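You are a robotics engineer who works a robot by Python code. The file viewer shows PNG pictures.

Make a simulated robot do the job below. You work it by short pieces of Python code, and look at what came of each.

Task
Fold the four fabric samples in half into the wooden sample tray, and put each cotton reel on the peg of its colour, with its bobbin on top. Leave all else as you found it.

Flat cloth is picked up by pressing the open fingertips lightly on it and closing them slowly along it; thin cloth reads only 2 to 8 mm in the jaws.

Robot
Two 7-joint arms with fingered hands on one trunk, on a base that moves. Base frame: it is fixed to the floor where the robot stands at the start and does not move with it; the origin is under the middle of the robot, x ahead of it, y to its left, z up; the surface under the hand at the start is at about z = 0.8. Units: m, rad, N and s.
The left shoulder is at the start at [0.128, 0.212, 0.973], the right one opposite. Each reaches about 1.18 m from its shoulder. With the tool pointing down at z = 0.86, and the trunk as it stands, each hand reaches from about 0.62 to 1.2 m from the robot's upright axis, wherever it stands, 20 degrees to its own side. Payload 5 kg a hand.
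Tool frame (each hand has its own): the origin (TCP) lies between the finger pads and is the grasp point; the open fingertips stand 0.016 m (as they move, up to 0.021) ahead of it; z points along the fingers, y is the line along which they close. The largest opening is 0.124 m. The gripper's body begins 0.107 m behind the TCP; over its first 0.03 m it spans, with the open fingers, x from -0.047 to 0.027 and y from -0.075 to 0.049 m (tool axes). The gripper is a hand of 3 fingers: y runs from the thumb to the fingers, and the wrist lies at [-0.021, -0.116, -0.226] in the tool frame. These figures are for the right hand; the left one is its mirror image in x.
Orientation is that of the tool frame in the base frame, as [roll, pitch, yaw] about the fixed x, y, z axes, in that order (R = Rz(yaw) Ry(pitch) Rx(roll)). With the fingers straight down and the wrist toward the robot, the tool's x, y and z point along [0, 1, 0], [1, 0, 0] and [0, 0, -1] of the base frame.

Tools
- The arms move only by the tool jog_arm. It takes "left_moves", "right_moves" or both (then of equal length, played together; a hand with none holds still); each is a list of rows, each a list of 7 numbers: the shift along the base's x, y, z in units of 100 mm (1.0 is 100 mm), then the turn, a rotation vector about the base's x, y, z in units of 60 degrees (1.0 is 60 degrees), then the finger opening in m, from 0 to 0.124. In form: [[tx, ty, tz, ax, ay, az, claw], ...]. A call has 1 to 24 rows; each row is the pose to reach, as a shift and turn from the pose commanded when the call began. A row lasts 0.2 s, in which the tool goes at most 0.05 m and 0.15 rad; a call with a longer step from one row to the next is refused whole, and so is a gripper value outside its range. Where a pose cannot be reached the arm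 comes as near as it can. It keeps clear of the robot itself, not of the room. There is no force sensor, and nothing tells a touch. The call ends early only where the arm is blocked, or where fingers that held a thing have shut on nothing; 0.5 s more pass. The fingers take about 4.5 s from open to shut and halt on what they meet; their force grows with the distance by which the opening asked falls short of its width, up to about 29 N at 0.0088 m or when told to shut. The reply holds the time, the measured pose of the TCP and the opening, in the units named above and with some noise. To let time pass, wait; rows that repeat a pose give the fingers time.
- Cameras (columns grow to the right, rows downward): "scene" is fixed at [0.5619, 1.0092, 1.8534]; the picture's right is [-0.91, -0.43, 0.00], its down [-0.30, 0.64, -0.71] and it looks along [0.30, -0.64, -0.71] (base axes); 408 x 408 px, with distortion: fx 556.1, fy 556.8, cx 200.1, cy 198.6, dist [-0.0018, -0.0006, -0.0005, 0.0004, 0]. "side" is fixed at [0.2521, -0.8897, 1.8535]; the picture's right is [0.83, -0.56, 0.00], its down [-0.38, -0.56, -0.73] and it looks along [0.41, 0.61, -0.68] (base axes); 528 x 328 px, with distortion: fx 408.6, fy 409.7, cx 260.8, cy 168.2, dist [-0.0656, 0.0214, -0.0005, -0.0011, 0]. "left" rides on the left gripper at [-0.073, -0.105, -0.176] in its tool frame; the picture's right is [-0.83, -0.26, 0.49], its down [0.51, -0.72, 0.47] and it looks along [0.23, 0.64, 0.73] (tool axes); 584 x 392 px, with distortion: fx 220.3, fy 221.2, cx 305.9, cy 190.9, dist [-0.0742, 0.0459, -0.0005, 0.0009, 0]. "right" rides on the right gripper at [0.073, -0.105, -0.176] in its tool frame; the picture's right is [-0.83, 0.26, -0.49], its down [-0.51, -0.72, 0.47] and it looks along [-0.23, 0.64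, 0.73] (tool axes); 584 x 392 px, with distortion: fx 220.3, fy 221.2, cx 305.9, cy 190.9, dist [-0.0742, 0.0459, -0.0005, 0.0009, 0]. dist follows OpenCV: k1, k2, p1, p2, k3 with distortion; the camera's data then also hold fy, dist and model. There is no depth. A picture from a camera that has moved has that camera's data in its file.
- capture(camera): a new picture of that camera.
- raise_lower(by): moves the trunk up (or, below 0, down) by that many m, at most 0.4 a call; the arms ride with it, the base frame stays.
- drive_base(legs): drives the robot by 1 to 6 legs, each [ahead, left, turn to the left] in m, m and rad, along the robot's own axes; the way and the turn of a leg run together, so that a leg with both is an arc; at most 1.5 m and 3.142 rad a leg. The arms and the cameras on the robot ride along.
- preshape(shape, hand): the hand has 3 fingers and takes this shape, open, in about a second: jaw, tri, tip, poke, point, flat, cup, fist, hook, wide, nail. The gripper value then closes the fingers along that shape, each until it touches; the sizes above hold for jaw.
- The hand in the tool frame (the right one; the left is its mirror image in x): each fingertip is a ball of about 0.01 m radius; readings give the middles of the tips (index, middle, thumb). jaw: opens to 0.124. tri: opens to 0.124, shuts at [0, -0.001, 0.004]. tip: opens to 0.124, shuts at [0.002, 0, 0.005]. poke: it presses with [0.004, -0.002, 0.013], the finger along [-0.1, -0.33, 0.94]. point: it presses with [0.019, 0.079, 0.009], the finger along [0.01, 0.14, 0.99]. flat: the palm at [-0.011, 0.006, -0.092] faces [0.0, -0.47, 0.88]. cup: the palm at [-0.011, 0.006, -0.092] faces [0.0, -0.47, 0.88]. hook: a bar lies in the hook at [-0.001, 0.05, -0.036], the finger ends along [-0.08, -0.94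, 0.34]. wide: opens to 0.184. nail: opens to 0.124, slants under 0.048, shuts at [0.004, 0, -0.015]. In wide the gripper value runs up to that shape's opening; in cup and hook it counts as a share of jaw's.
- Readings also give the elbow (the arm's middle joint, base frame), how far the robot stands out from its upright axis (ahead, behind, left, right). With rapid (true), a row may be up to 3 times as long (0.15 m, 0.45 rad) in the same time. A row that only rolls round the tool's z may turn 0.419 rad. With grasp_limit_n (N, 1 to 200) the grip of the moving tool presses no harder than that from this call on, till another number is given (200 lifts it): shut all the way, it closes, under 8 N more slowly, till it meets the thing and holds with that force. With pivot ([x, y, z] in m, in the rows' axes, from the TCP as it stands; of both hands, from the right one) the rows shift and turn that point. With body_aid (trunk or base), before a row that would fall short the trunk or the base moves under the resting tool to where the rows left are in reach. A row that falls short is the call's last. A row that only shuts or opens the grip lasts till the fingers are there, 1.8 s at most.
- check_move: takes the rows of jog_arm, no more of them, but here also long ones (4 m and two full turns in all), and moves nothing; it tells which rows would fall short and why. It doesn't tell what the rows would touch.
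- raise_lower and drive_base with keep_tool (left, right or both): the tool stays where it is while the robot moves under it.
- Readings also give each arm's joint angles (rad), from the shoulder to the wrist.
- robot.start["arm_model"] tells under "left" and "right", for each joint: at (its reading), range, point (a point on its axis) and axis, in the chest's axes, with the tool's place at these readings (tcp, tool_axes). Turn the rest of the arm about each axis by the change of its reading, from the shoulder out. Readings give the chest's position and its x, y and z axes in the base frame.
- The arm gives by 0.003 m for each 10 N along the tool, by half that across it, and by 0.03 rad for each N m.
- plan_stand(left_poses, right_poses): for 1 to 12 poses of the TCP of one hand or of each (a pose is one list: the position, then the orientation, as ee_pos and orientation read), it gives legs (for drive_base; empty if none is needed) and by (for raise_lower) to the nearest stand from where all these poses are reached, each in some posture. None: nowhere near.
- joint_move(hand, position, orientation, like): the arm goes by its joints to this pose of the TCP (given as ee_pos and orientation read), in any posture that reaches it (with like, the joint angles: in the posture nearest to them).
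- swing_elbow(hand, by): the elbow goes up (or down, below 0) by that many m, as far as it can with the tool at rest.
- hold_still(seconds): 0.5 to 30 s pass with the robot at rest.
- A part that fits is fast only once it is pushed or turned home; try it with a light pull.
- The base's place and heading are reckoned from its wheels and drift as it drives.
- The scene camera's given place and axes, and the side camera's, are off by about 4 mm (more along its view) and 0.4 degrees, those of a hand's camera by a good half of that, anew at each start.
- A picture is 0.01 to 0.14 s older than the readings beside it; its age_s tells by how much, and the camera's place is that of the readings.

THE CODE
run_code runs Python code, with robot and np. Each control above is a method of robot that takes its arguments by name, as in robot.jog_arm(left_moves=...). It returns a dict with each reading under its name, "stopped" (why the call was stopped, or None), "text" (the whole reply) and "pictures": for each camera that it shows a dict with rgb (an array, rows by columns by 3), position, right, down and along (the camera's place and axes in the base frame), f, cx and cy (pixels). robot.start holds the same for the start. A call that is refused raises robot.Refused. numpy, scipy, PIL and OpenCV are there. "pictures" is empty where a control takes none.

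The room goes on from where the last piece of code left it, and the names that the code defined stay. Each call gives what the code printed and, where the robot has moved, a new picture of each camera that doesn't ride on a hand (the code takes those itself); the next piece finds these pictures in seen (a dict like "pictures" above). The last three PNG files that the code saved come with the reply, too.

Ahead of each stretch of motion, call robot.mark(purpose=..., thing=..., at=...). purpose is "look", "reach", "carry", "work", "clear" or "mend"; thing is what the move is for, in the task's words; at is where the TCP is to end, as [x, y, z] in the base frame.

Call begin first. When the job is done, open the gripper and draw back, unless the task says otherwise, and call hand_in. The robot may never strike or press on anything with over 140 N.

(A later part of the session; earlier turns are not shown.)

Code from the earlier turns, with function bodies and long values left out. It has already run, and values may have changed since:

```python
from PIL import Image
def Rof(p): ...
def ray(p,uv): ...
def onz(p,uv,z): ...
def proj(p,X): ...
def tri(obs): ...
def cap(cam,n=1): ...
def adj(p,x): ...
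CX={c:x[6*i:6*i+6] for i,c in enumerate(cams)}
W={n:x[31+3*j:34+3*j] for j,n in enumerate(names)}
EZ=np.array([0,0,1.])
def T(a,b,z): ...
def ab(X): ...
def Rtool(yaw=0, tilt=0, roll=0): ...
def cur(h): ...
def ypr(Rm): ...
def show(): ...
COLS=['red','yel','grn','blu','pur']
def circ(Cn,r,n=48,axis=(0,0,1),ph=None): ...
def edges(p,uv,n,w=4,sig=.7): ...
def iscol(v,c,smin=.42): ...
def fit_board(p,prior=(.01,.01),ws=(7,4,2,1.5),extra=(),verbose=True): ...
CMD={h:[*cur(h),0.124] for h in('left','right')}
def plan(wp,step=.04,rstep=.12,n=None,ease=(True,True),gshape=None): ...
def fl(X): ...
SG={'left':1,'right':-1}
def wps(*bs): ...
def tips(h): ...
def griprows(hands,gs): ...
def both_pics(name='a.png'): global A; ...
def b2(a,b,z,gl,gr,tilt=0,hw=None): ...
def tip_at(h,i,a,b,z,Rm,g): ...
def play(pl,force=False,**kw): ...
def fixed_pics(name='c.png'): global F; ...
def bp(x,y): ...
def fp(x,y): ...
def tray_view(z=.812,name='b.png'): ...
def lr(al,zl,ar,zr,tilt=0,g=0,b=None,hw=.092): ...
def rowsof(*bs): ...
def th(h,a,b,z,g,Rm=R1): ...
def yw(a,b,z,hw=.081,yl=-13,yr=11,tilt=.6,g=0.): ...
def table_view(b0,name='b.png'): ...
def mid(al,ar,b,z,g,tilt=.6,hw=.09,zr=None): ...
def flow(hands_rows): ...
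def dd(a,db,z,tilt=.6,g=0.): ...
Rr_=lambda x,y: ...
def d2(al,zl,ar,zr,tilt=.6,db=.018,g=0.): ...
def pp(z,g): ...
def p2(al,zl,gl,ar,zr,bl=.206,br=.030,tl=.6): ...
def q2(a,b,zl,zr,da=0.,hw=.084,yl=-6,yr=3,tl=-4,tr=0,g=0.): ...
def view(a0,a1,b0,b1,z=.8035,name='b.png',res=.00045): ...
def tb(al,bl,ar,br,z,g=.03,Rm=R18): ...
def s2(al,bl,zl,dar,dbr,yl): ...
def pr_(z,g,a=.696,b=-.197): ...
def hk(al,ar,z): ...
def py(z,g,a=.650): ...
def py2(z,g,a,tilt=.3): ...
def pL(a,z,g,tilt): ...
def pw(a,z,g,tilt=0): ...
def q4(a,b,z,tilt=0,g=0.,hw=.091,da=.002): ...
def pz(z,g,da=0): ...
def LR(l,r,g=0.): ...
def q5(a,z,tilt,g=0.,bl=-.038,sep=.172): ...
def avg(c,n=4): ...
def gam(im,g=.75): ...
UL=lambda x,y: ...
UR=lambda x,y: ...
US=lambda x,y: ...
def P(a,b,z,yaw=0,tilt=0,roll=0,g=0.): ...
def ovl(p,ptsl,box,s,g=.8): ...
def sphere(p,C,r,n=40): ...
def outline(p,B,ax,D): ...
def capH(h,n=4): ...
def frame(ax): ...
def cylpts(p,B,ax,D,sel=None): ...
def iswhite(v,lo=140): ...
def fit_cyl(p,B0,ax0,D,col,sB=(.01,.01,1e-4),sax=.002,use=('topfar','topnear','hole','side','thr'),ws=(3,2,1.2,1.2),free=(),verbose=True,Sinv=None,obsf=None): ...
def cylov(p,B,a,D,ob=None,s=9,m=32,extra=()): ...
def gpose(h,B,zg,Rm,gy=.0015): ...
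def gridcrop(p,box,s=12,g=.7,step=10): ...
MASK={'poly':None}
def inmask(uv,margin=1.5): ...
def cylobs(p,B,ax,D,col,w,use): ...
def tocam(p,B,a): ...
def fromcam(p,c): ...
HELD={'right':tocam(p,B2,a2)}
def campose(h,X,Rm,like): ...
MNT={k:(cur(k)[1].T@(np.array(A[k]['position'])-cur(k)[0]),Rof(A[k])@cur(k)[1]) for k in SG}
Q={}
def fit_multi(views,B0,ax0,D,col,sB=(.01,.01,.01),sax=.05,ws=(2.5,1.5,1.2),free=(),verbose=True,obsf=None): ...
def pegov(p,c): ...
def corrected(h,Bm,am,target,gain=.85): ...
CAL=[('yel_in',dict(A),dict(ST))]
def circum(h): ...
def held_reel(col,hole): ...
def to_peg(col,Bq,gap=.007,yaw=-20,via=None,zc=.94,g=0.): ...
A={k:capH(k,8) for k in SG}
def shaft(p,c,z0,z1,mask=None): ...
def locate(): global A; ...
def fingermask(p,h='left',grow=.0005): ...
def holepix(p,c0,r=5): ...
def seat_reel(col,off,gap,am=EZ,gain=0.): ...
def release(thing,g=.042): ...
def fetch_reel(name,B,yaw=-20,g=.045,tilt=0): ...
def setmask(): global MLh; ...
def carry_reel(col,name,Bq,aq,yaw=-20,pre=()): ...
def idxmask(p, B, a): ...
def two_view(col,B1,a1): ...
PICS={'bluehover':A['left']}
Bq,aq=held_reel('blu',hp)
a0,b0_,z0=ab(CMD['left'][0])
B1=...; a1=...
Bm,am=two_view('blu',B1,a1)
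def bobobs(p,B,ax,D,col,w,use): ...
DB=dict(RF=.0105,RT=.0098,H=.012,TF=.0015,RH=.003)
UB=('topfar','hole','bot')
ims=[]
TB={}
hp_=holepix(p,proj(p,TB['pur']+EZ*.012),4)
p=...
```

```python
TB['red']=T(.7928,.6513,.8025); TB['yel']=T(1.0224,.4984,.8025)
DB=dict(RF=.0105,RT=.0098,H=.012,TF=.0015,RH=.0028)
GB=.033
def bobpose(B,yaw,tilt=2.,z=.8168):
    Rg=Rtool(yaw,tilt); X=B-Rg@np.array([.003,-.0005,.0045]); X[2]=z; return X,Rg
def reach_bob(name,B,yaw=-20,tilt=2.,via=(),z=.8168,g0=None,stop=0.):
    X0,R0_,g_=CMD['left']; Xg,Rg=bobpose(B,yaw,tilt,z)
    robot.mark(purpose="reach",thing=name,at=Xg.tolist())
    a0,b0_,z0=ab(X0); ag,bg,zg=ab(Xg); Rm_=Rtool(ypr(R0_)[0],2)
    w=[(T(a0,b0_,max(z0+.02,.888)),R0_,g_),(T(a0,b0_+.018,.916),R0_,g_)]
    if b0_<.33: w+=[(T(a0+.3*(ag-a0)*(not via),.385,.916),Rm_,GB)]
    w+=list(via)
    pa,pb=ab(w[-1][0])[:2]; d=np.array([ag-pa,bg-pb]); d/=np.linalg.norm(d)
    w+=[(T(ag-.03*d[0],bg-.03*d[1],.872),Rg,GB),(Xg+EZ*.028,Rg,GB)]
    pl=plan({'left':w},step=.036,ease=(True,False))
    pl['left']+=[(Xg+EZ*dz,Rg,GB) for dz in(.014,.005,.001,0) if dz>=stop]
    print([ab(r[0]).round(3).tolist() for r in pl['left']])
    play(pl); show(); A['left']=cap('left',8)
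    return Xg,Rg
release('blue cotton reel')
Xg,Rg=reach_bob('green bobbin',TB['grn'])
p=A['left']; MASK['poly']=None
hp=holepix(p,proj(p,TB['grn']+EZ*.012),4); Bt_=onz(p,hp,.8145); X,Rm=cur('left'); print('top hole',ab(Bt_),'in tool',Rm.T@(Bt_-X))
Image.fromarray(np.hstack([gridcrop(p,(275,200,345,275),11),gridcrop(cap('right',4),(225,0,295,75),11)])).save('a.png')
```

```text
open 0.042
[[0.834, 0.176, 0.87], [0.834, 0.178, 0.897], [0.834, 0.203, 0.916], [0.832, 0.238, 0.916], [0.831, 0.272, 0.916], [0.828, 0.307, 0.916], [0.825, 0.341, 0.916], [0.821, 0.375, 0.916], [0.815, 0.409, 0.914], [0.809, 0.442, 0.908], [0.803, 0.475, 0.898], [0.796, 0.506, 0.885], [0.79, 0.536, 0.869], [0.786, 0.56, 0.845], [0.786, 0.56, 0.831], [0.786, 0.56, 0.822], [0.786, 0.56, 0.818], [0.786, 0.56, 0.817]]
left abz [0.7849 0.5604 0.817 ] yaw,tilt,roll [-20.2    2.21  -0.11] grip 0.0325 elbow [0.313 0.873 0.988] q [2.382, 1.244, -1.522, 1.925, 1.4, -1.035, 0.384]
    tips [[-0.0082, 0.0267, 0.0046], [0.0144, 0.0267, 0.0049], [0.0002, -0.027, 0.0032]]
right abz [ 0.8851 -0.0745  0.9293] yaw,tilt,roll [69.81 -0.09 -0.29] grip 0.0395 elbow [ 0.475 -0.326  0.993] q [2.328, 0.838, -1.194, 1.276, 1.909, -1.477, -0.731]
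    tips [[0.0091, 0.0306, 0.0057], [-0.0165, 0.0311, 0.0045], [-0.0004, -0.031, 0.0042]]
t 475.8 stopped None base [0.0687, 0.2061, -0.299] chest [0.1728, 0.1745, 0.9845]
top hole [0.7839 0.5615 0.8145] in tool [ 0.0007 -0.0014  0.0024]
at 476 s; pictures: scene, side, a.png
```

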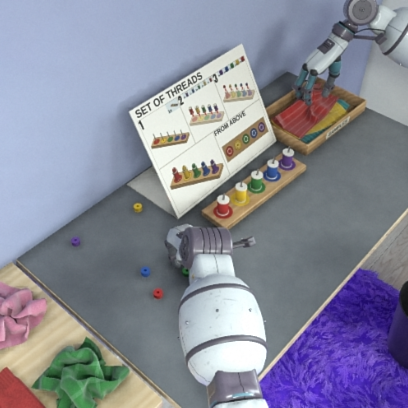

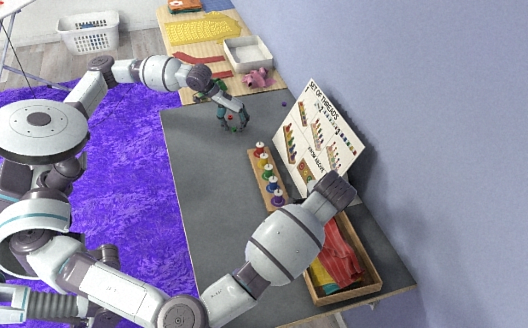

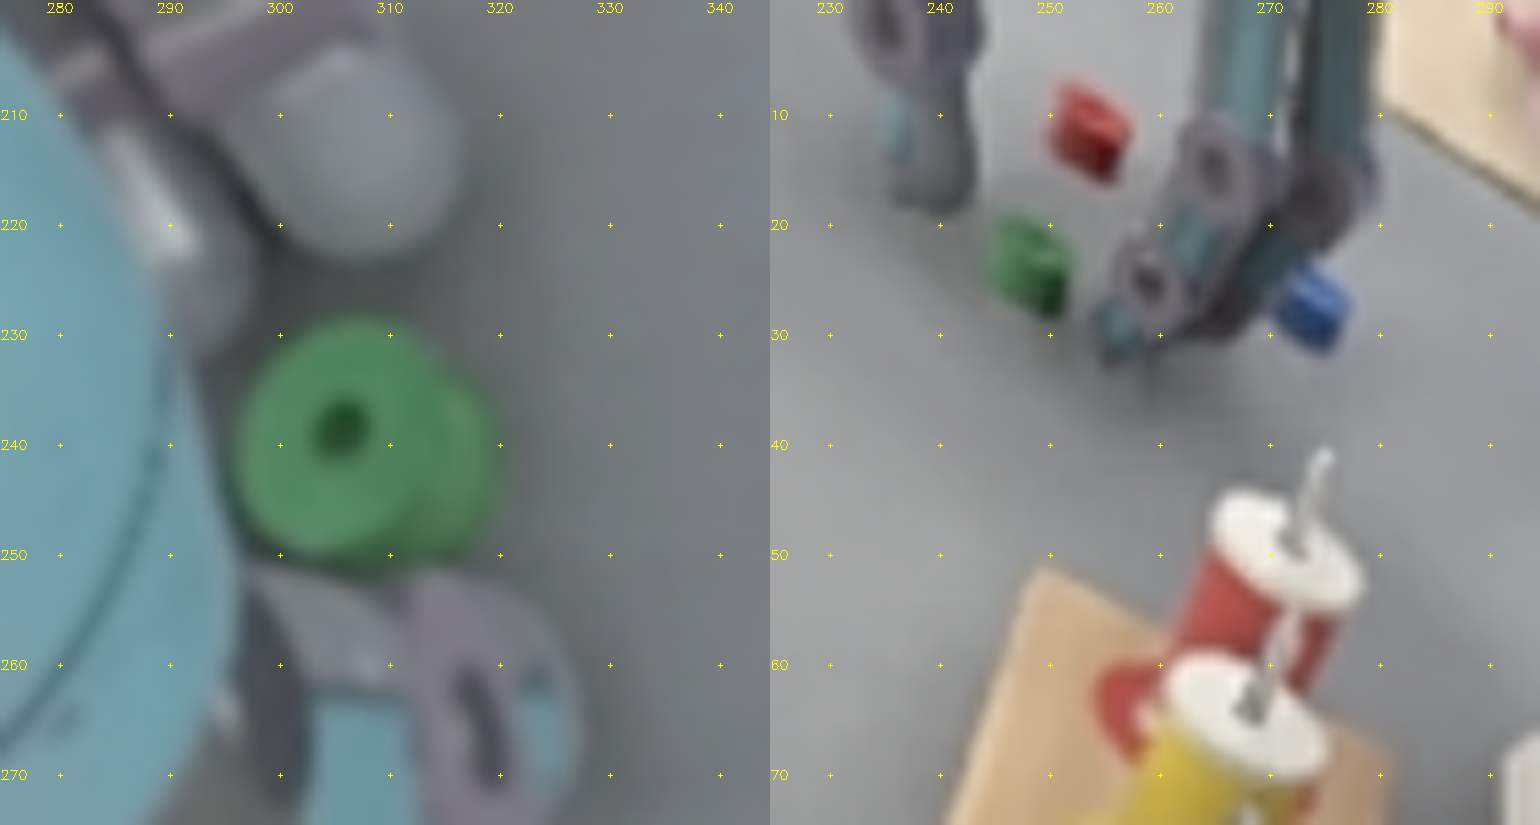

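```python
play({'left':[(Xg,Rg,0.)]},grasp_limit_n=5); show(); print(circum('left'))
A['left']=p=cap('left',8)
Image.fromarray(np.hstack([gridcrop(p,(275,200,345,275),11),gridcrop(cap('right',4),(225,0,295,75),11)])).save('a.png')
```

```text
left abz [0.7841 0.5602 0.8169] yaw,tilt,roll [-20.2    1.98  -0.11] grip 0.0088 elbow [0.313 0.872 0.988] q [2.382, 1.244, -1.522, 1.925, 1.403, -1.038, 0.382]
    tips [[-0.009, 0.0106, 0.0055], [0.0164, 0.0133, 0.0044], [0.0003, -0.0195, 0.0043]]
right abz [ 0.8849 -0.0747  0.9293] yaw,tilt,roll [69.81 -0.09 -0.29] grip 0.0395 elbow [ 0.475 -0.326  0.993] q [2.328, 0.838, -1.194, 1.276, 1.909, -1.477, -0.731]
    tips [[0.0091, 0.0306, 0.0057], [-0.0165, 0.0311, 0.0045], [-0.0004, -0.031, 0.0042]]
t 477.5 stopped None base [0.0687, 0.2061, -0.299] chest [0.1726, 0.1745, 0.9844]
(array([ 0.0051, -0.0015]), np.float64(0.018617570437850596))
at 477 s; pictures: scene, side, a.png
```

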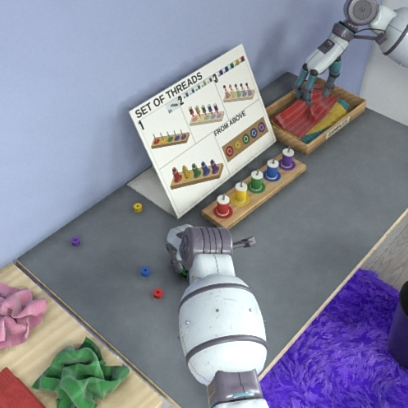

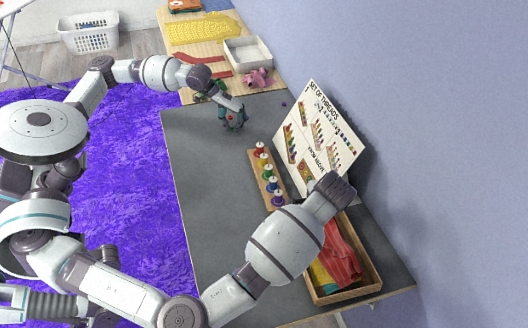

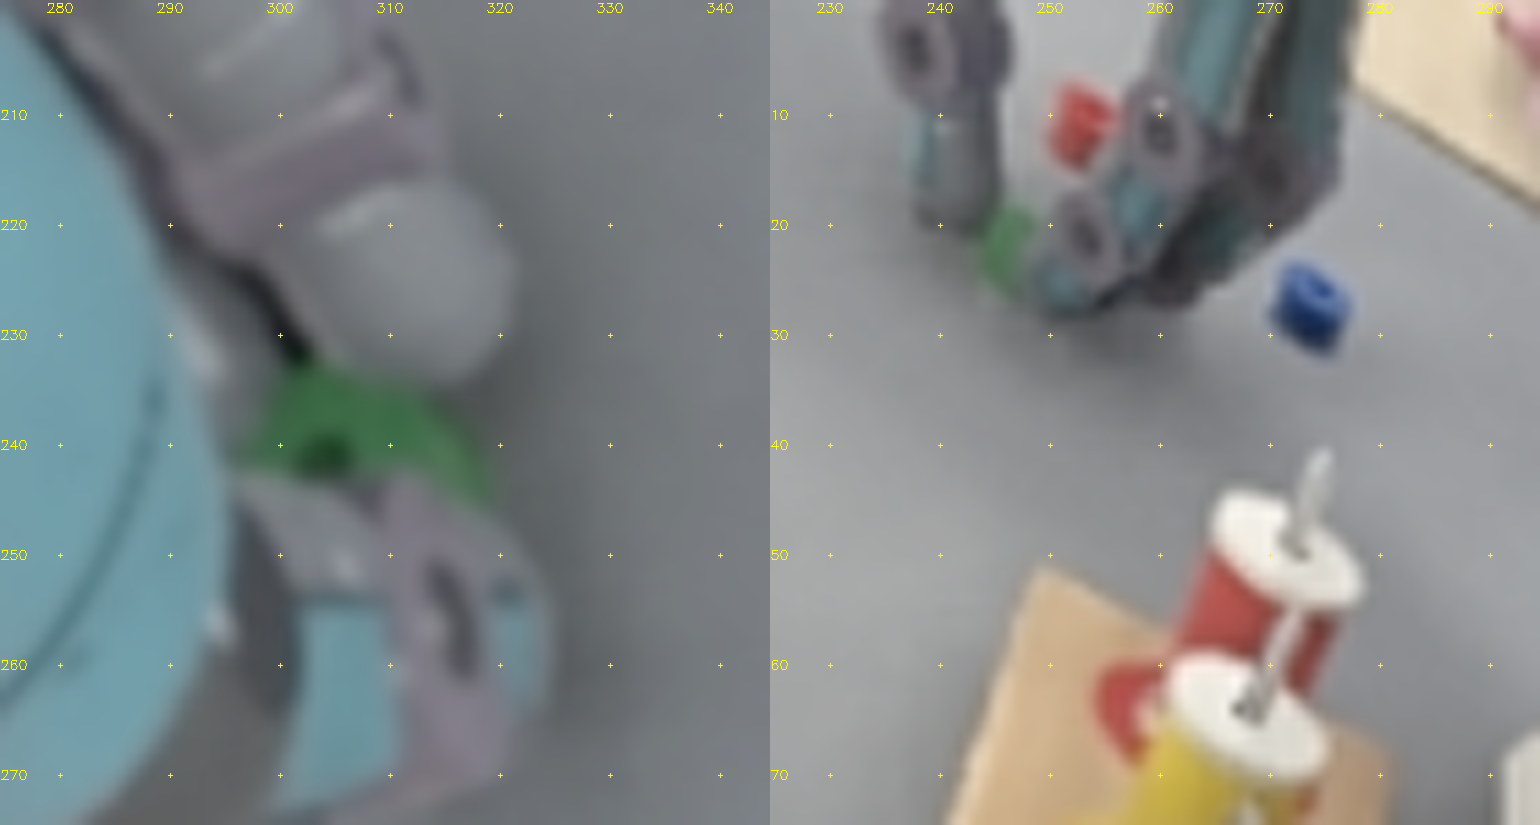

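```python
PICS['grn_grip']=p
robot.mark(purpose="carry",thing="green bobbin",at=(W['tip_grn']+T(-.004,0,-.005)).tolist())
play({'left':[(Xg+EZ*dz,Rg,0.) for dz in(.003,.010,.022,.032)]}); show(); print(circum('left'))
A['left']=p=cap('left',8)
Image.fromarray(np.hstack([gridcrop(p,(275,200,345,275),11),gridcrop(cap('right',4),(225,0,295,75),11)])).save('a.png')
F={c:adj(cap(c,4),CX[c]) for c in('side','scene')}
ims=[]
for c in F:
    uv=proj(F[c],cur('left')[0]).round().astype(int); ims.append(gridcrop(F[c],(uv[0]-20,uv[1]-20,uv[0]+20,uv[1]+20),16))
Image.fromarray(np.hstack(ims)).save('b.png')
```

```text
left abz [0.785  0.56   0.8465] yaw,tilt,roll [-20.2    2.21  -0.11] grip 0.0077 elbow [0.314 0.871 0.998] q [2.433, 1.237, -1.52, 1.915, 1.436, -1.075, 0.374]
    tips [[-0.0076, 0.0111, 0.0047], [0.0164, 0.0133, 0.0044], [0.0003, -0.0195, 0.0043]]
right abz [ 0.8854 -0.0746  0.9288] yaw,tilt,roll [69.81 -0.09 -0.29] grip 0.0395 elbow [ 0.475 -0.326  0.993] q [2.327, 0.838, -1.194, 1.274, 1.909, -1.477, -0.731]
    tips [[0.0091, 0.0306, 0.0057], [-0.0165, 0.0311, 0.0045], [-0.0004, -0.031, 0.0042]]
t 478.7 stopped None base [0.0686, 0.2061, -0.299] chest [0.1731, 0.1745, 0.9845]
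(array([ 0.0057, -0.0018]), np.float64(0.01850925782576756))
at 479 s; pictures: scene, side, a.png, b.png
```

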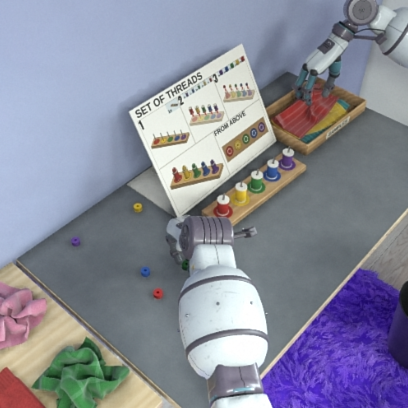

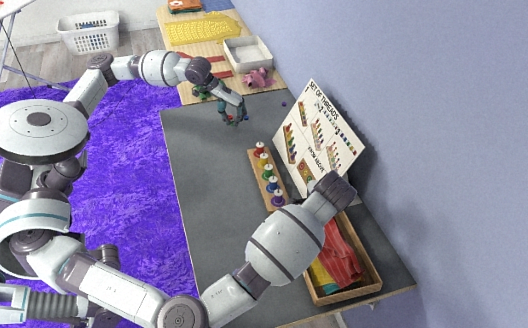

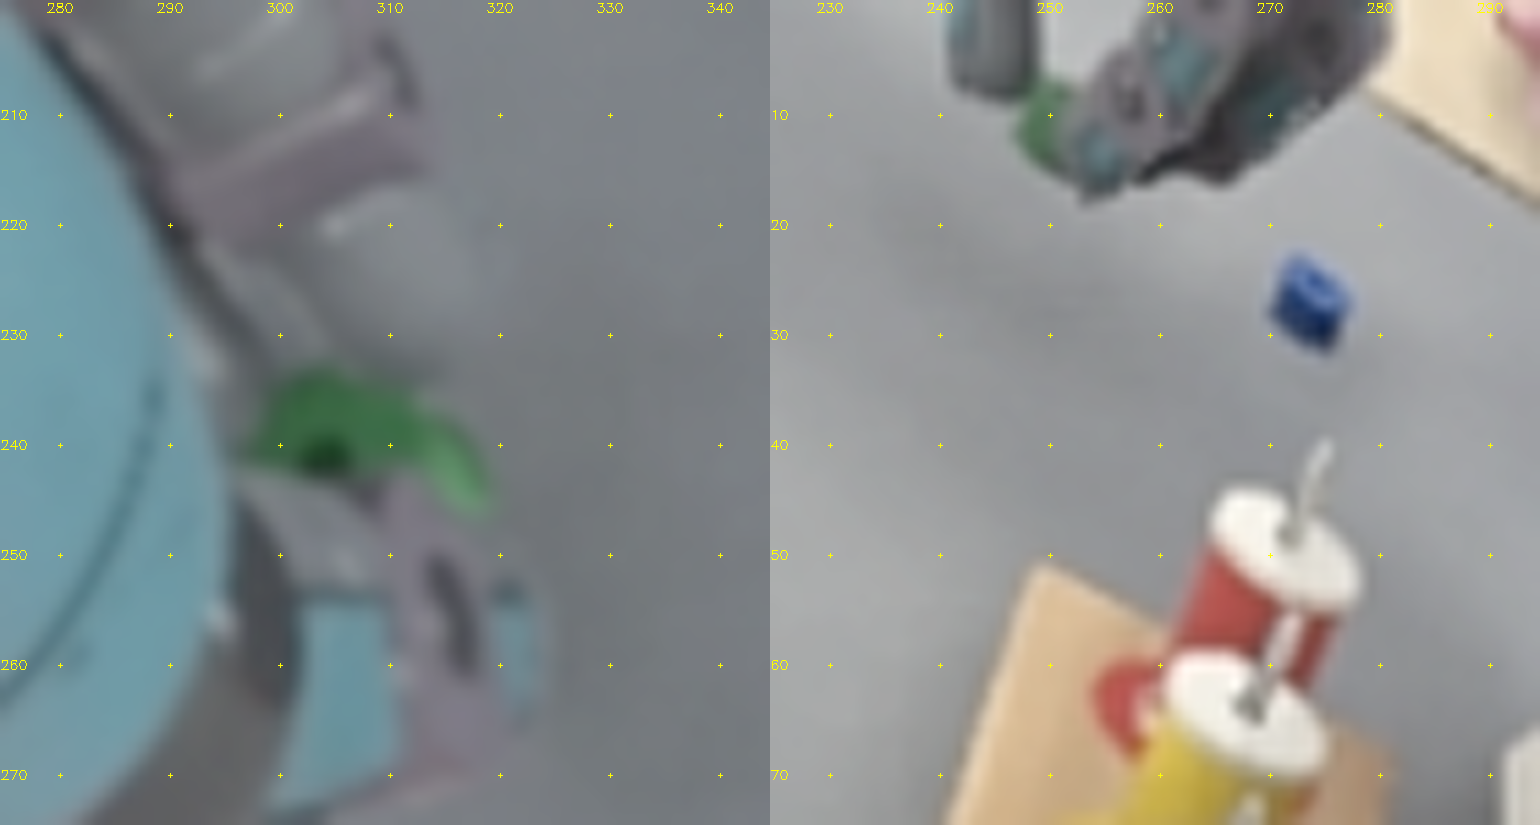

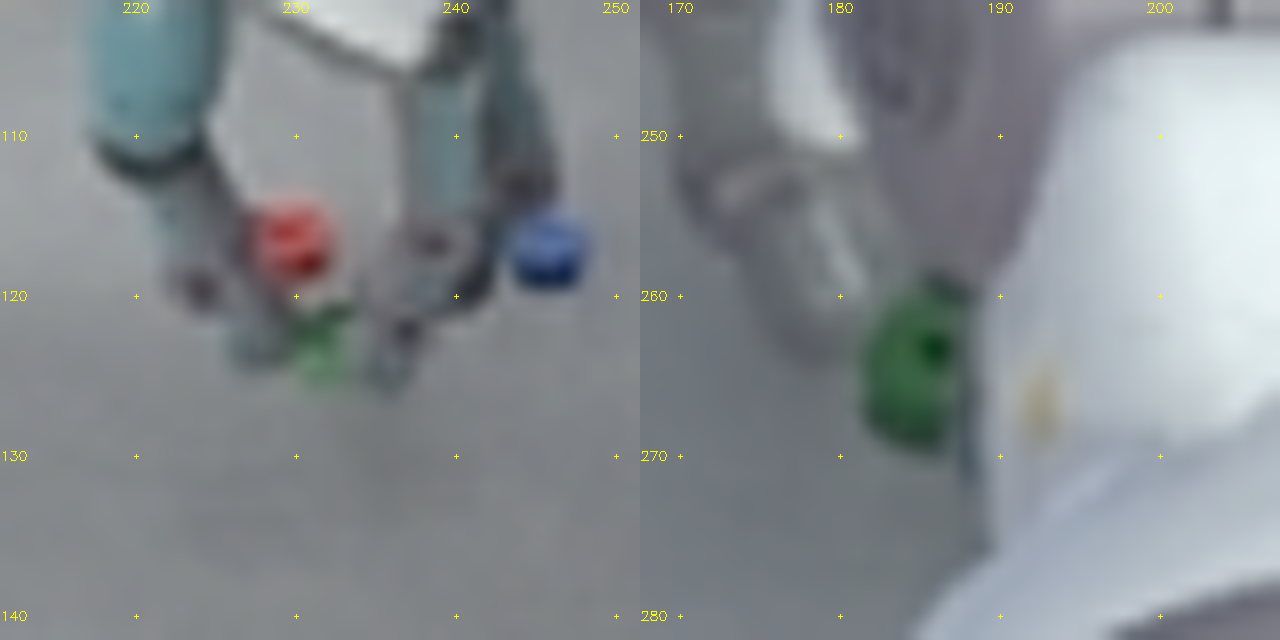

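```python
def held_bob(pg,hp,Xread,Rread,extra=.0018):
    """top-hole centre in the left camera's frame, from the picture taken while it still stood on the table"""
    o,d=ray(pg,hp); X=onz(pg,hp,.8145)+d*extra
    print('top in tool',(Rread.T@(X-Xread)).round(4),'tips circle',circum('left')[0].round(4))
    return tocam(pg,X-EZ*.012,EZ)
pg=PICS['grn_grip']; Rr=Rof(pg).T@MNT['left'][1]; Xr=np.array(pg['position'])-Rr@MNT['left'][0]
HELD['left']=held_bob(pg,np.array([304.2,241.4]),Xr,Rr)
OFFB=T(-.0042,.0040,-.002)
def carry_bob(col,yaw=0,pre=(),gap=.006,rest=None):
    X0,R0_,_=CMD['left']; pc=A['left']; Bq,aq=fromcam(pc,HELD['left']); Bt=R0_.T@(Bq-cur('left')[0])
    Rp=Rtool(yaw)@Rtool(ypr(R0_)[0]).T@R0_
    Xh=W['tip_'+col]+OFFB+EZ*(gap+.002)-Rp@Bt
    a0,b0_,z0=ab(X0); ah,bh,zh=ab(Xh); y0=ypr(R0_)[0]
    Ri=lambda f:Rtool(y0+(yaw-y0)*f)@Rtool(y0).T@R0_
    w=list(pre) or [(T(a0+.25*(ah-a0),b0_-.045,.895),Ri(.3),0)]
    w+=[(T(ah+.3*(ab(w[-1][0])[0]-ah),.425,zh+.010),Ri(.7),0)]
    if bh<.34: w+=[(T(ah,bh+.035,zh+.009),Rp,0)]
    w+=[(Xh,Rp,0)]
    pl=plan({'left':w},step=.034); print([ab(r[0]).round(3).tolist() for r in pl['left']])
    play(pl); show(); print(circum('left'))
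    return look_bob(col)
XR=np.r_[T(-.0007,.0057,-.002),np.radians([-.02,.07,.39])]
def look_bob(col):
    global A
    A={k:cap(k,10) for k in SG}
    Q['left'],x=fit_board(A['left'],prior=(.006,.004),ws=(9,5,2,1.5))
    Q['right'],x=fit_board(adj(A['right'],XR),prior=(.0007,.0012),ws=(2,1.5,1.5))
    B,a=fromcam(Q['left'],HELD['left']); print('left alone: foot - tip',ab(B-W['tip_'+col]))
    draw_bob(col,B,a); return B,a
def draw_bob(col,B,a,name='a.png'):
    raw=[];ov=[]
    for k,m,s in(('left',24,15),('right',18,20)):
        c=proj(Q[k],B).round().astype(int); box=(c[0]-m,max(c[1]-m,0),c[0]+m,max(c[1]-m,0)+2*m)
        raw.append(gridcrop(Q[k],box,s,.75,5))
        L=[(proj(Q[k],circ(B+a*.012,.0105,40,a)),(255,0,255)),(proj(Q[k],circ(B+a*.012,.003,10,a)),(255,0,255)),(proj(Q[k],circ(B,.0105,40,a)),(0,255,255))]
        for c2 in COLS: L+=[(proj(Q[k],W['peg_'+c2]+np.linspace(.045,.065,6)[:,None]*EZ),(255,0,0)),(proj(Q[k],circ(W['peg_'+c2]+EZ*.045,.015,30)),(255,128,0))]
        ov.append(ovl(Q[k],L,box,s,.75))
    Image.fromarray(np.vstack([np.hstack(raw),np.hstack(ov)])).save(name)
B1,a1=carry_bob('grn')
```

```text
top in tool [ 0.0043 -0.0025  0.004 ] tips circle [ 0.0057 -0.0018]
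[[0.788, 0.552, 0.86], [0.793, 0.537, 0.879], [0.8, 0.512, 0.897], [0.808, 0.484, 0.908], [0.817, 0.455, 0.916], [0.826, 0.426, 0.92], [0.833, 0.395, 0.919], [0.836, 0.364, 0.919], [0.837, 0.333, 0.919], [0.838, 0.302, 0.919], [0.838, 0.271, 0.918], [0.838, 0.249, 0.913], [0.838, 0.239, 0.91]]
left abz [0.8377 0.2387 0.9074] yaw,tilt,roll [-0.32  2.27 -0.17] grip 0.0066 elbow [0.535 0.663 1.073] q [2.543, 0.579, -1.546, 1.801, 1.159, -1.438, 1.239]
    tips [[-0.0076, 0.0111, 0.0047], [0.0164, 0.0133, 0.0044], [0.0002, -0.0189, 0.0045]]
right abz [ 0.8854 -0.0745  0.929 ] yaw,tilt,roll [69.81 -0.09 -0.29] grip 0.0395 elbow [ 0.475 -0.326  0.994] q [2.327, 0.838, -1.194, 1.274, 1.908, -1.477, -0.731]
    tips [[0.0091, 0.0306, 0.0057], [-0.0165, 0.0311, 0.0045], [-0.0004, -0.031, 0.0042]]
t 481.7 stopped None base [0.0687, 0.2061, -0.299] chest [0.1729, 0.1745, 0.9854]
(array([ 0.0057, -0.0015]), np.float64(0.01826473667410891))
board fit [('red', 42), ('yel', 34), ('grn', 42), ('blu', 45), ('pur', 46)] rms px 0.124 dpos abz [ 0.0049 -0.0019  0.0028] drot [-0.35  0.21 -0.11] bias -0.13
board fit [('red', 2), ('yel', 20), ('grn', 17), ('blu', 25), ('pur', 51)] rms px 0.137 dpos abz [-0.0001 -0.      0.0001] drot [-0.02  0.01 -0.01] bias -0.02
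left alone: foot - tip [-0.0001  0.0003  0.0059]
at 482 s; pictures: scene, side, a.png
```

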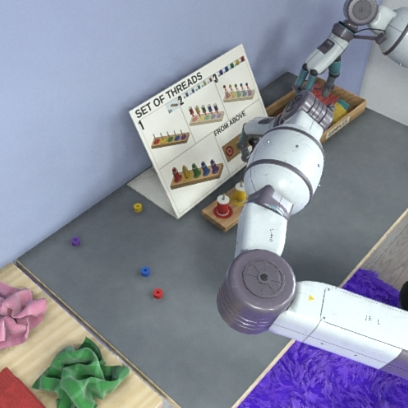

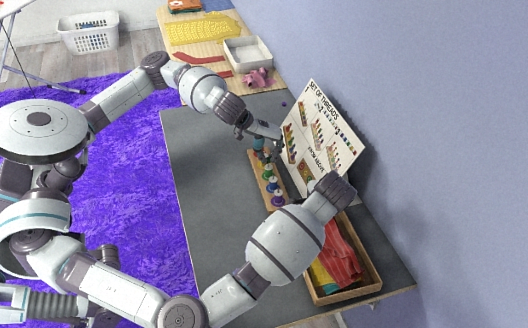

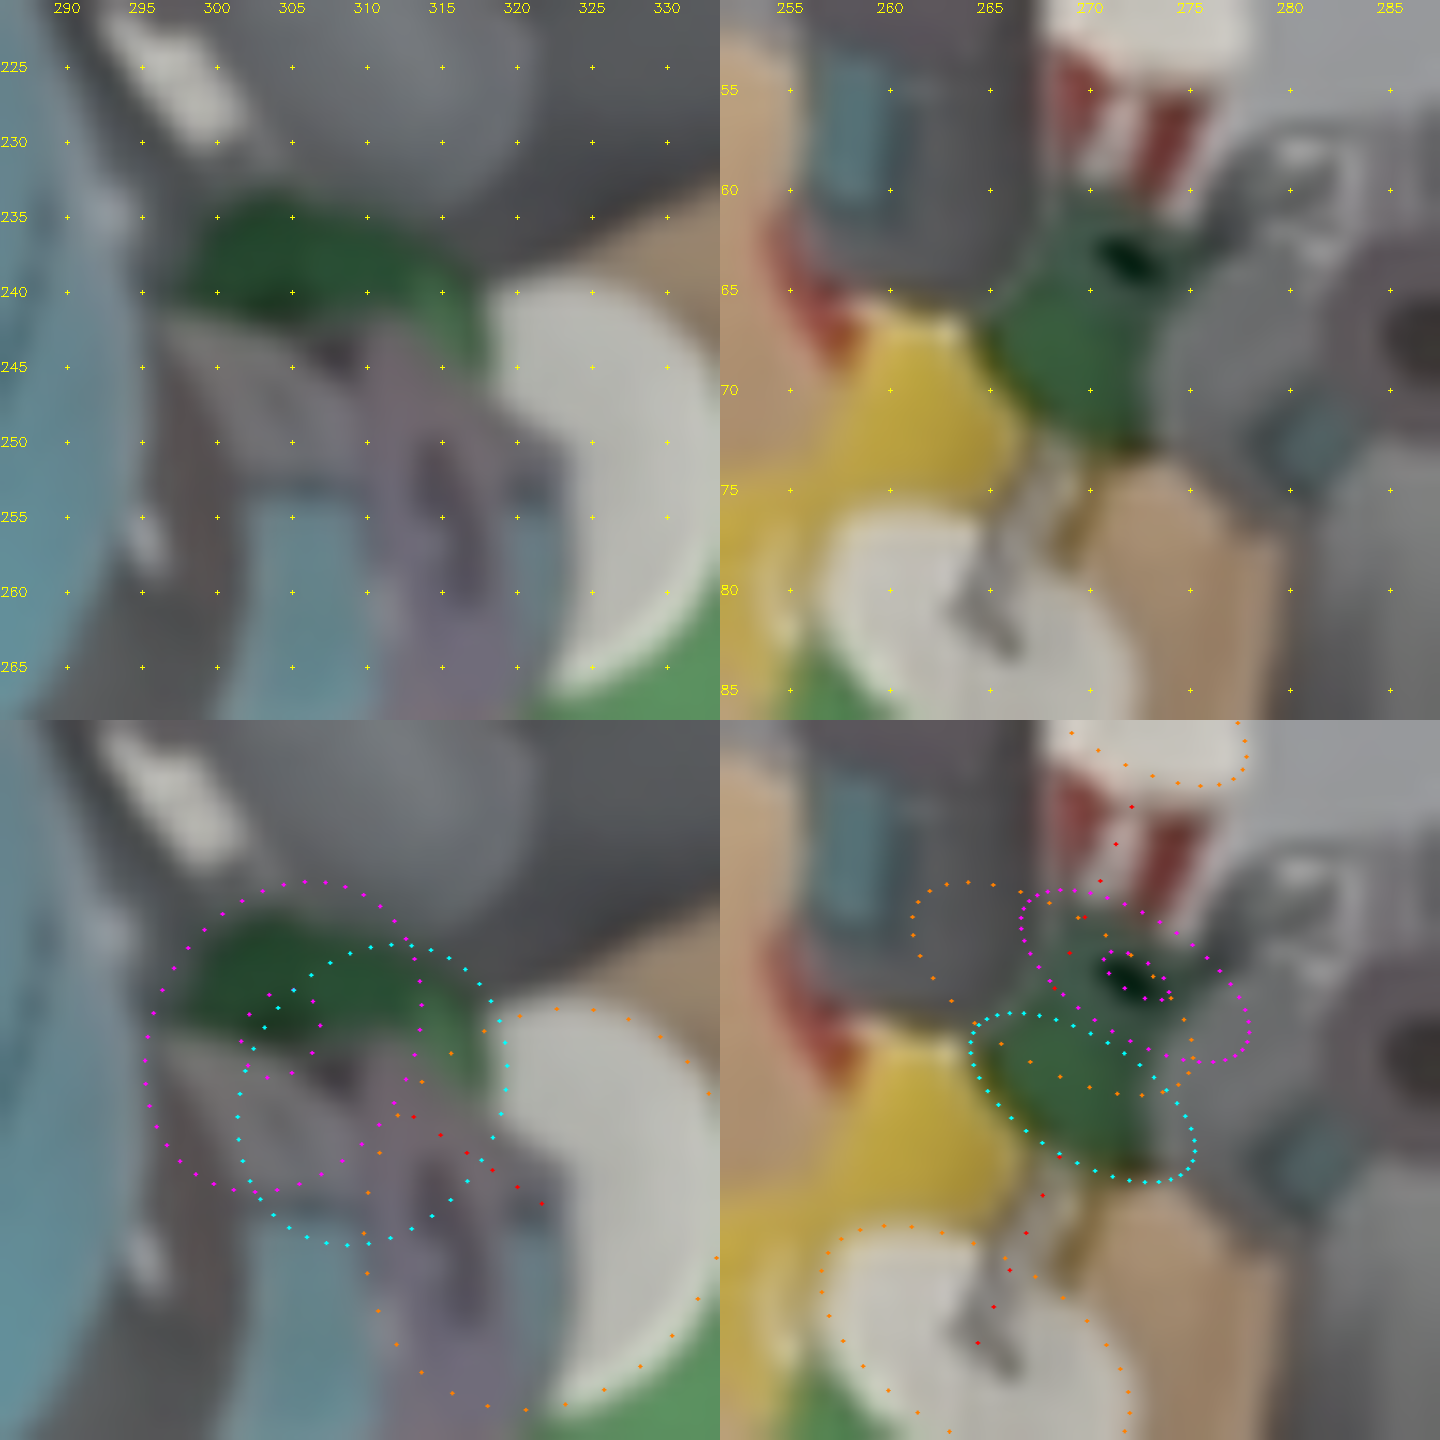

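```python
def bob_tri(col,l,r):
    Xt,e=tri([(Q['left'],np.array(l,float)),(Q['right'],np.array(r,float))]); B=Xt-EZ*.012
    print('foot - tip',ab(B-W['tip_'+col]).round(4),e); return B
def start_bob(col,B,depth=.006):
    X0,R0_,_=CMD['left']; gap=B[2]-.8874; Xc=X0+(W['tip_'+col]-B)*[1,1,0]
    play({'left':[(Xc-EZ*d,R0_,0.) for d in(.0003,gap*.45,gap*.9,gap+depth*.5,gap+depth)]}); show(); print(circum('left'))
    return look_bob(col)
Bm=bob_tri('grn',(303.8,242.3),(272.0,63.5)); HELD['left']=tocam(Q['left'],Bm,EZ)
B1,a1=start_bob('grn',Bm)
```

```text
foot - tip [-0.0003  0.0015  0.0048] [array([0.1, 0.1]), array([ 0.1, -0. ])]
left abz [0.8386 0.2372 0.8966] yaw,tilt,roll [-0.32  2.38 -0.23] grip 0.0066 elbow [0.536 0.663 1.067] q [2.527, 0.579, -1.55, 1.806, 1.141, -1.431, 1.246]
    tips [[-0.0076, 0.0111, 0.0047], [0.0164, 0.0133, 0.0044], [0.0002, -0.0189, 0.0045]]
right abz [ 0.8856 -0.0746  0.9287] yaw,tilt,roll [69.81 -0.09 -0.29] grip 0.0395 elbow [ 0.475 -0.326  0.993] q [2.325, 0.838, -1.194, 1.274, 1.908, -1.477, -0.731]
    tips [[0.0091, 0.0306, 0.0057], [-0.0165, 0.0311, 0.0045], [-0.0004, -0.031, 0.0042]]
t 483.1 stopped None base [0.0687, 0.2061, -0.299] chest [0.1731, 0.1745, 0.9854]
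(array([ 0.0057, -0.0015]), np.float64(0.01826473667410891))
board fit [('red', 44), ('yel', 33), ('grn', 40), ('blu', 46), ('pur', 46)] rms px 0.12 dpos abz [ 0.0044 -0.0019  0.0025] drot [-0.38  0.12 -0.11] bias -0.11
board fit [('red', 0), ('yel', 18), ('grn', 20), ('blu', 25), ('pur', 51)] rms px 0.123 dpos abz [-0.     -0.0002  0.0002] drot [-0.01  0.01  0.  ] bias -0.02
left alone: foot - tip [ 0.0007  0.0003 -0.006 ]
at 483 s; pictures: scene, side, a.png
```

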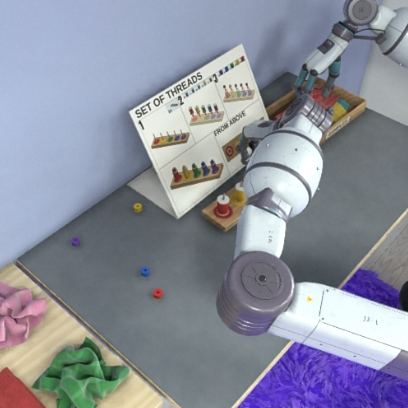

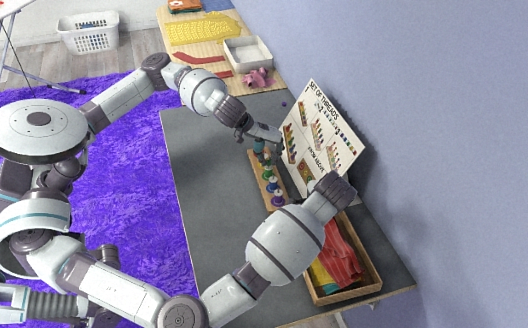

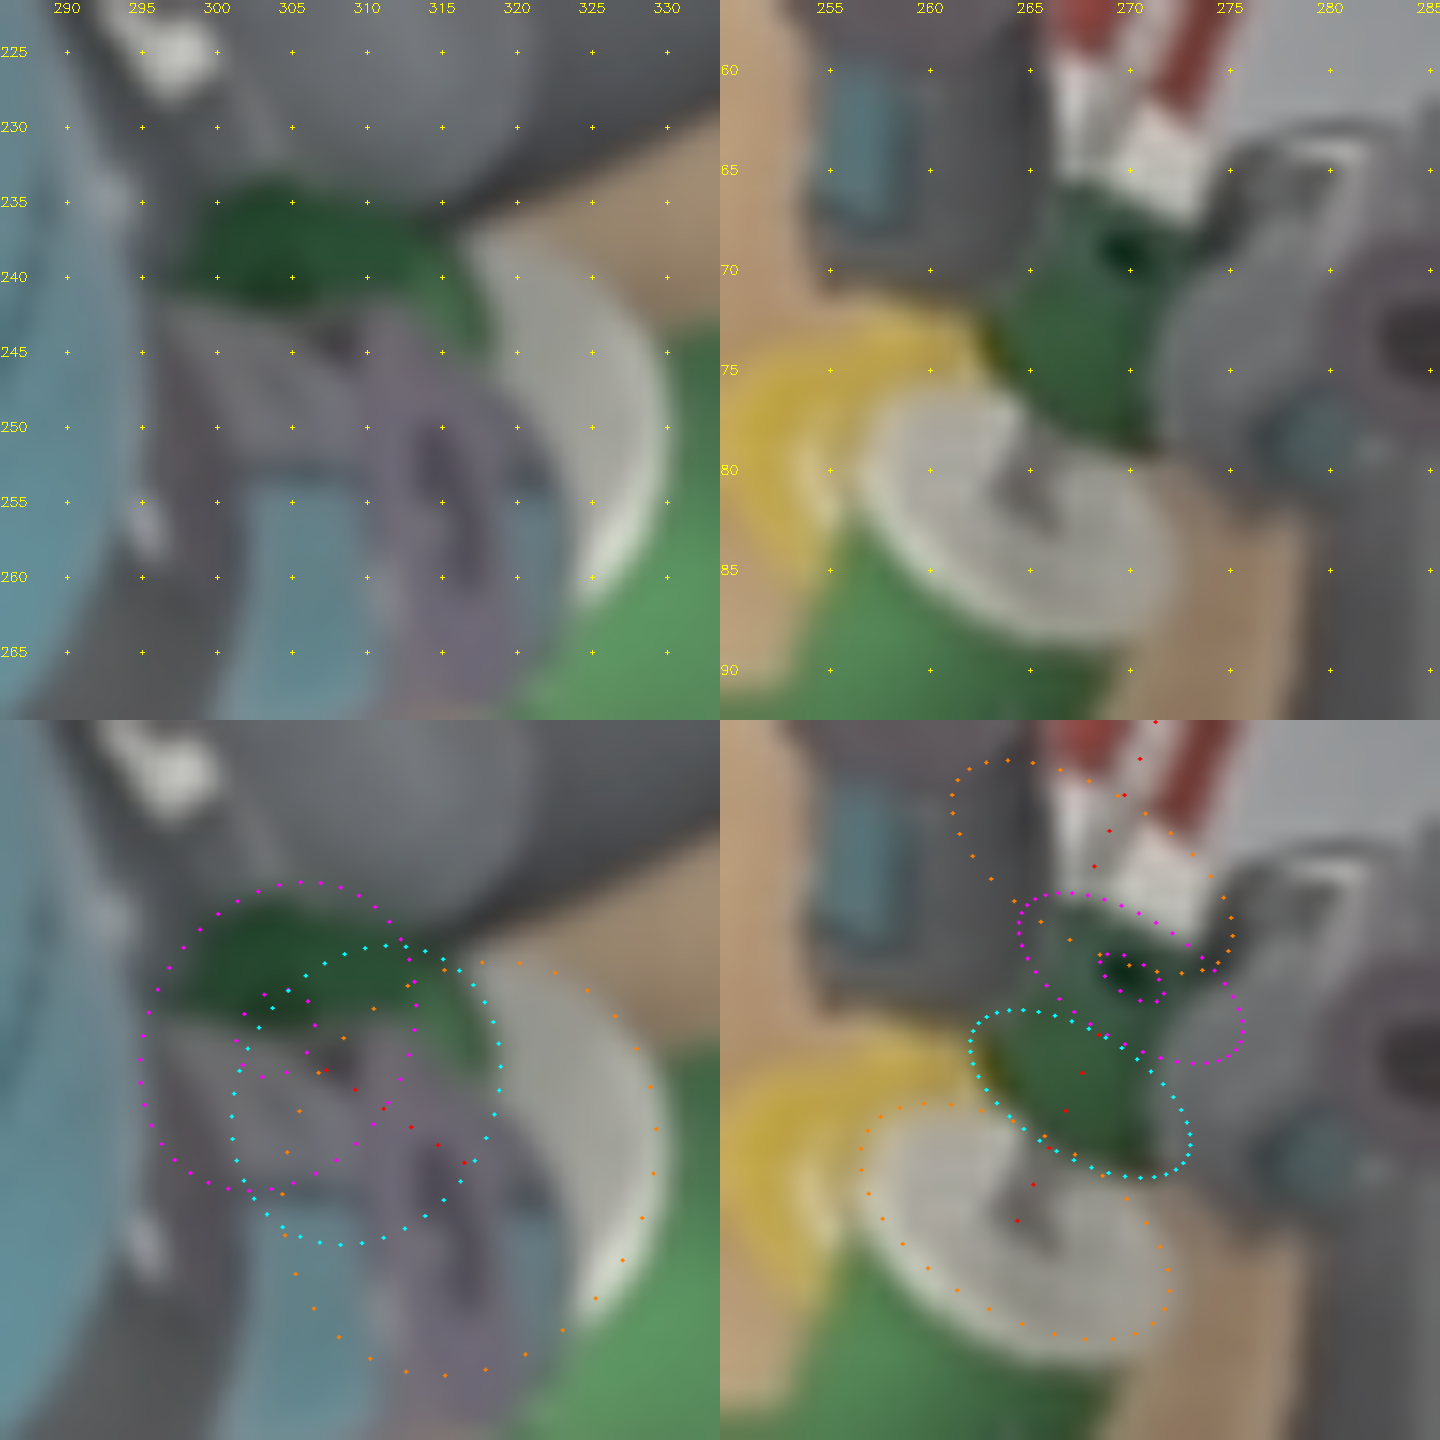

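```python
def finish_bob(name,B):
    X0,R0_,_=CMD['left']; dz=B[2]-.8674-.0003
    play({'left':[(X0-EZ*dz*f,R0_,0.) for f in(.35,.75,1.)]})
    p=cap('right',4); release(name,GB)
    return p
pr=finish_bob('green bobbin',B1)
pr2=cap('right',4)
Xg,Rg=reach_bob('red bobbin',TB['red'],yaw=-5,z=.8172)
def bob_seen(col):
    p=A['left']; hp=holepix(p,proj(p,TB[col]+EZ*.012),4); hp=holepix(p,hp,4); Bt_=onz(p,hp,.8145); X,Rm=cur('left'); print('hole px',hp,'top hole',ab(Bt_),'in tool',Rm.T@(Bt_-X)); return Rm.T@(Bt_-X)
bob_seen('red')
Image.fromarray(np.hstack([gridcrop(pr,(240,45,300,115),8),gridcrop(cap('right',4),(240,45,300,115),8),gridcrop(A['left'],(275,200,345,270),8)])).save('a.png')
```

```text
open 0.0301
[[0.839, 0.238, 0.9], [0.839, 0.256, 0.916], [0.836, 0.29, 0.916], [0.832, 0.324, 0.916], [0.828, 0.358, 0.916], [0.824, 0.392, 0.916], [0.82, 0.426, 0.915], [0.816, 0.46, 0.911], [0.812, 0.494, 0.906], [0.808, 0.527, 0.9], [0.804, 0.56, 0.892], [0.8, 0.592, 0.882], [0.796, 0.624, 0.869], [0.793, 0.648, 0.845], [0.793, 0.648, 0.831], [0.793, 0.648, 0.822], [0.793, 0.648, 0.818], [0.793, 0.648, 0.817]]
left abz [0.7921 0.6478 0.8178] yaw,tilt,roll [-5.19  2.38  0.  ] grip 0.0308 elbow [0.28  0.884 0.987] q [2.395, 1.318, -1.538, 1.88, 1.297, -1.073, 0.539]
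    tips [[-0.0095, 0.0255, 0.0051], [0.0147, 0.0259, 0.0051], [-0.0004, -0.027, 0.0034]]
right abz [ 0.885  -0.0745  0.9293] yaw,tilt,roll [69.81 -0.09 -0.29] grip 0.0395 elbow [ 0.475 -0.326  0.993] q [2.327, 0.838, -1.194, 1.274, 1.908, -1.477, -0.731]
    tips [[0.0091, 0.0306, 0.0057], [-0.0165, 0.0311, 0.0045], [-0.0004, -0.031, 0.0042]]
t 489.3 stopped None base [0.0687, 0.2061, -0.299] chest [0.1725, 0.1745, 0.9852]
hole px [306.0196 239.9947] top hole [0.7901 0.6495 0.8145] in tool [ 0.0016 -0.0022  0.0032]
at 489 s; pictures: scene, side, a.png
```

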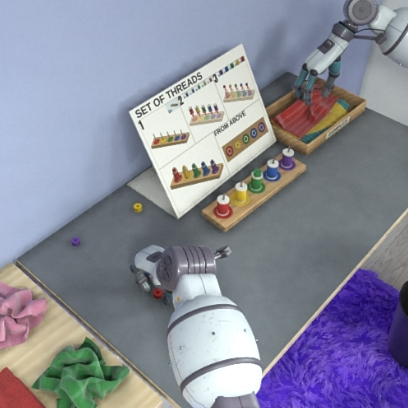

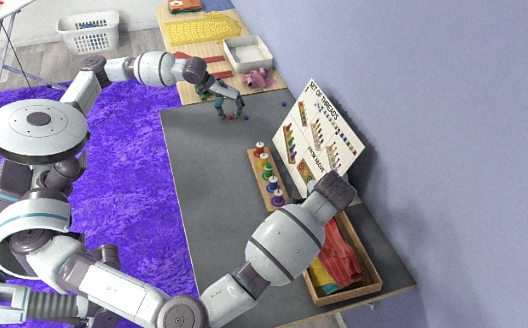

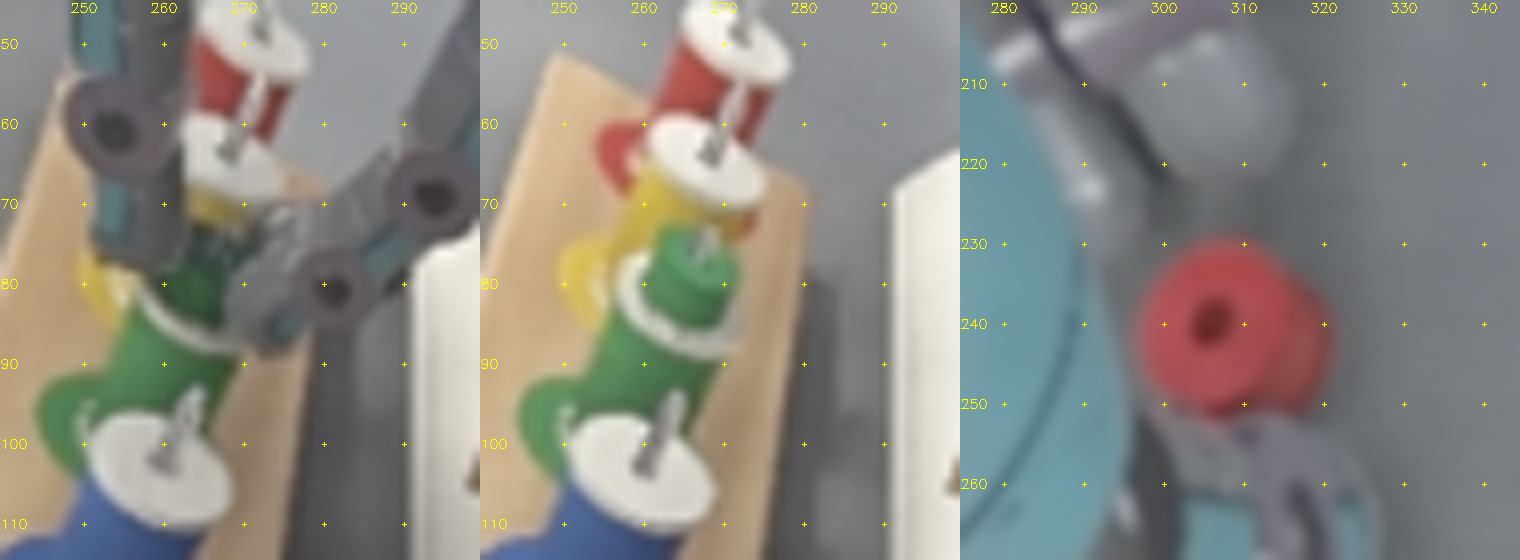

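```python
def grip_bob(col):
    X0,R0_,_=CMD['left']
    play({'left':[(X0,R0_,0.)]},grasp_limit_n=5); show(); print(circum('left'))
    A['left']=p=cap('left',10); PICS[col+'_grip']=p
    Image.fromarray(gridcrop(p,(285,218,330,263),20,.65,5)).save('a.png')
    return p
p=grip_bob('red')
```

```text
left abz [0.7917 0.6481 0.8173] yaw,tilt,roll [-5.19  2.27 -0.11] grip 0.0101 elbow [0.28  0.884 0.987] q [2.395, 1.319, -1.538, 1.88, 1.299, -1.073, 0.538]
    tips [[-0.0095, 0.0127, 0.0047], [0.0155, 0.014, 0.0036], [0.0004, -0.019, 0.0037]]
right abz [ 0.885  -0.0746  0.9292] yaw,tilt,roll [69.81 -0.09 -0.29] grip 0.0395 elbow [ 0.475 -0.326  0.993] q [2.327, 0.838, -1.194, 1.274, 1.908, -1.477, -0.731]
    tips [[0.0091, 0.0306, 0.0057], [-0.0165, 0.0311, 0.0045], [-0.0004, -0.031, 0.0042]]
t 490.6 stopped None base [0.0687, 0.2061, -0.299] chest [0.1725, 0.1745, 0.9851]
(array([ 0.0037, -0.0006]), np.float64(0.0187311112483838))
at 491 s; pictures: scene, side, a.png
```

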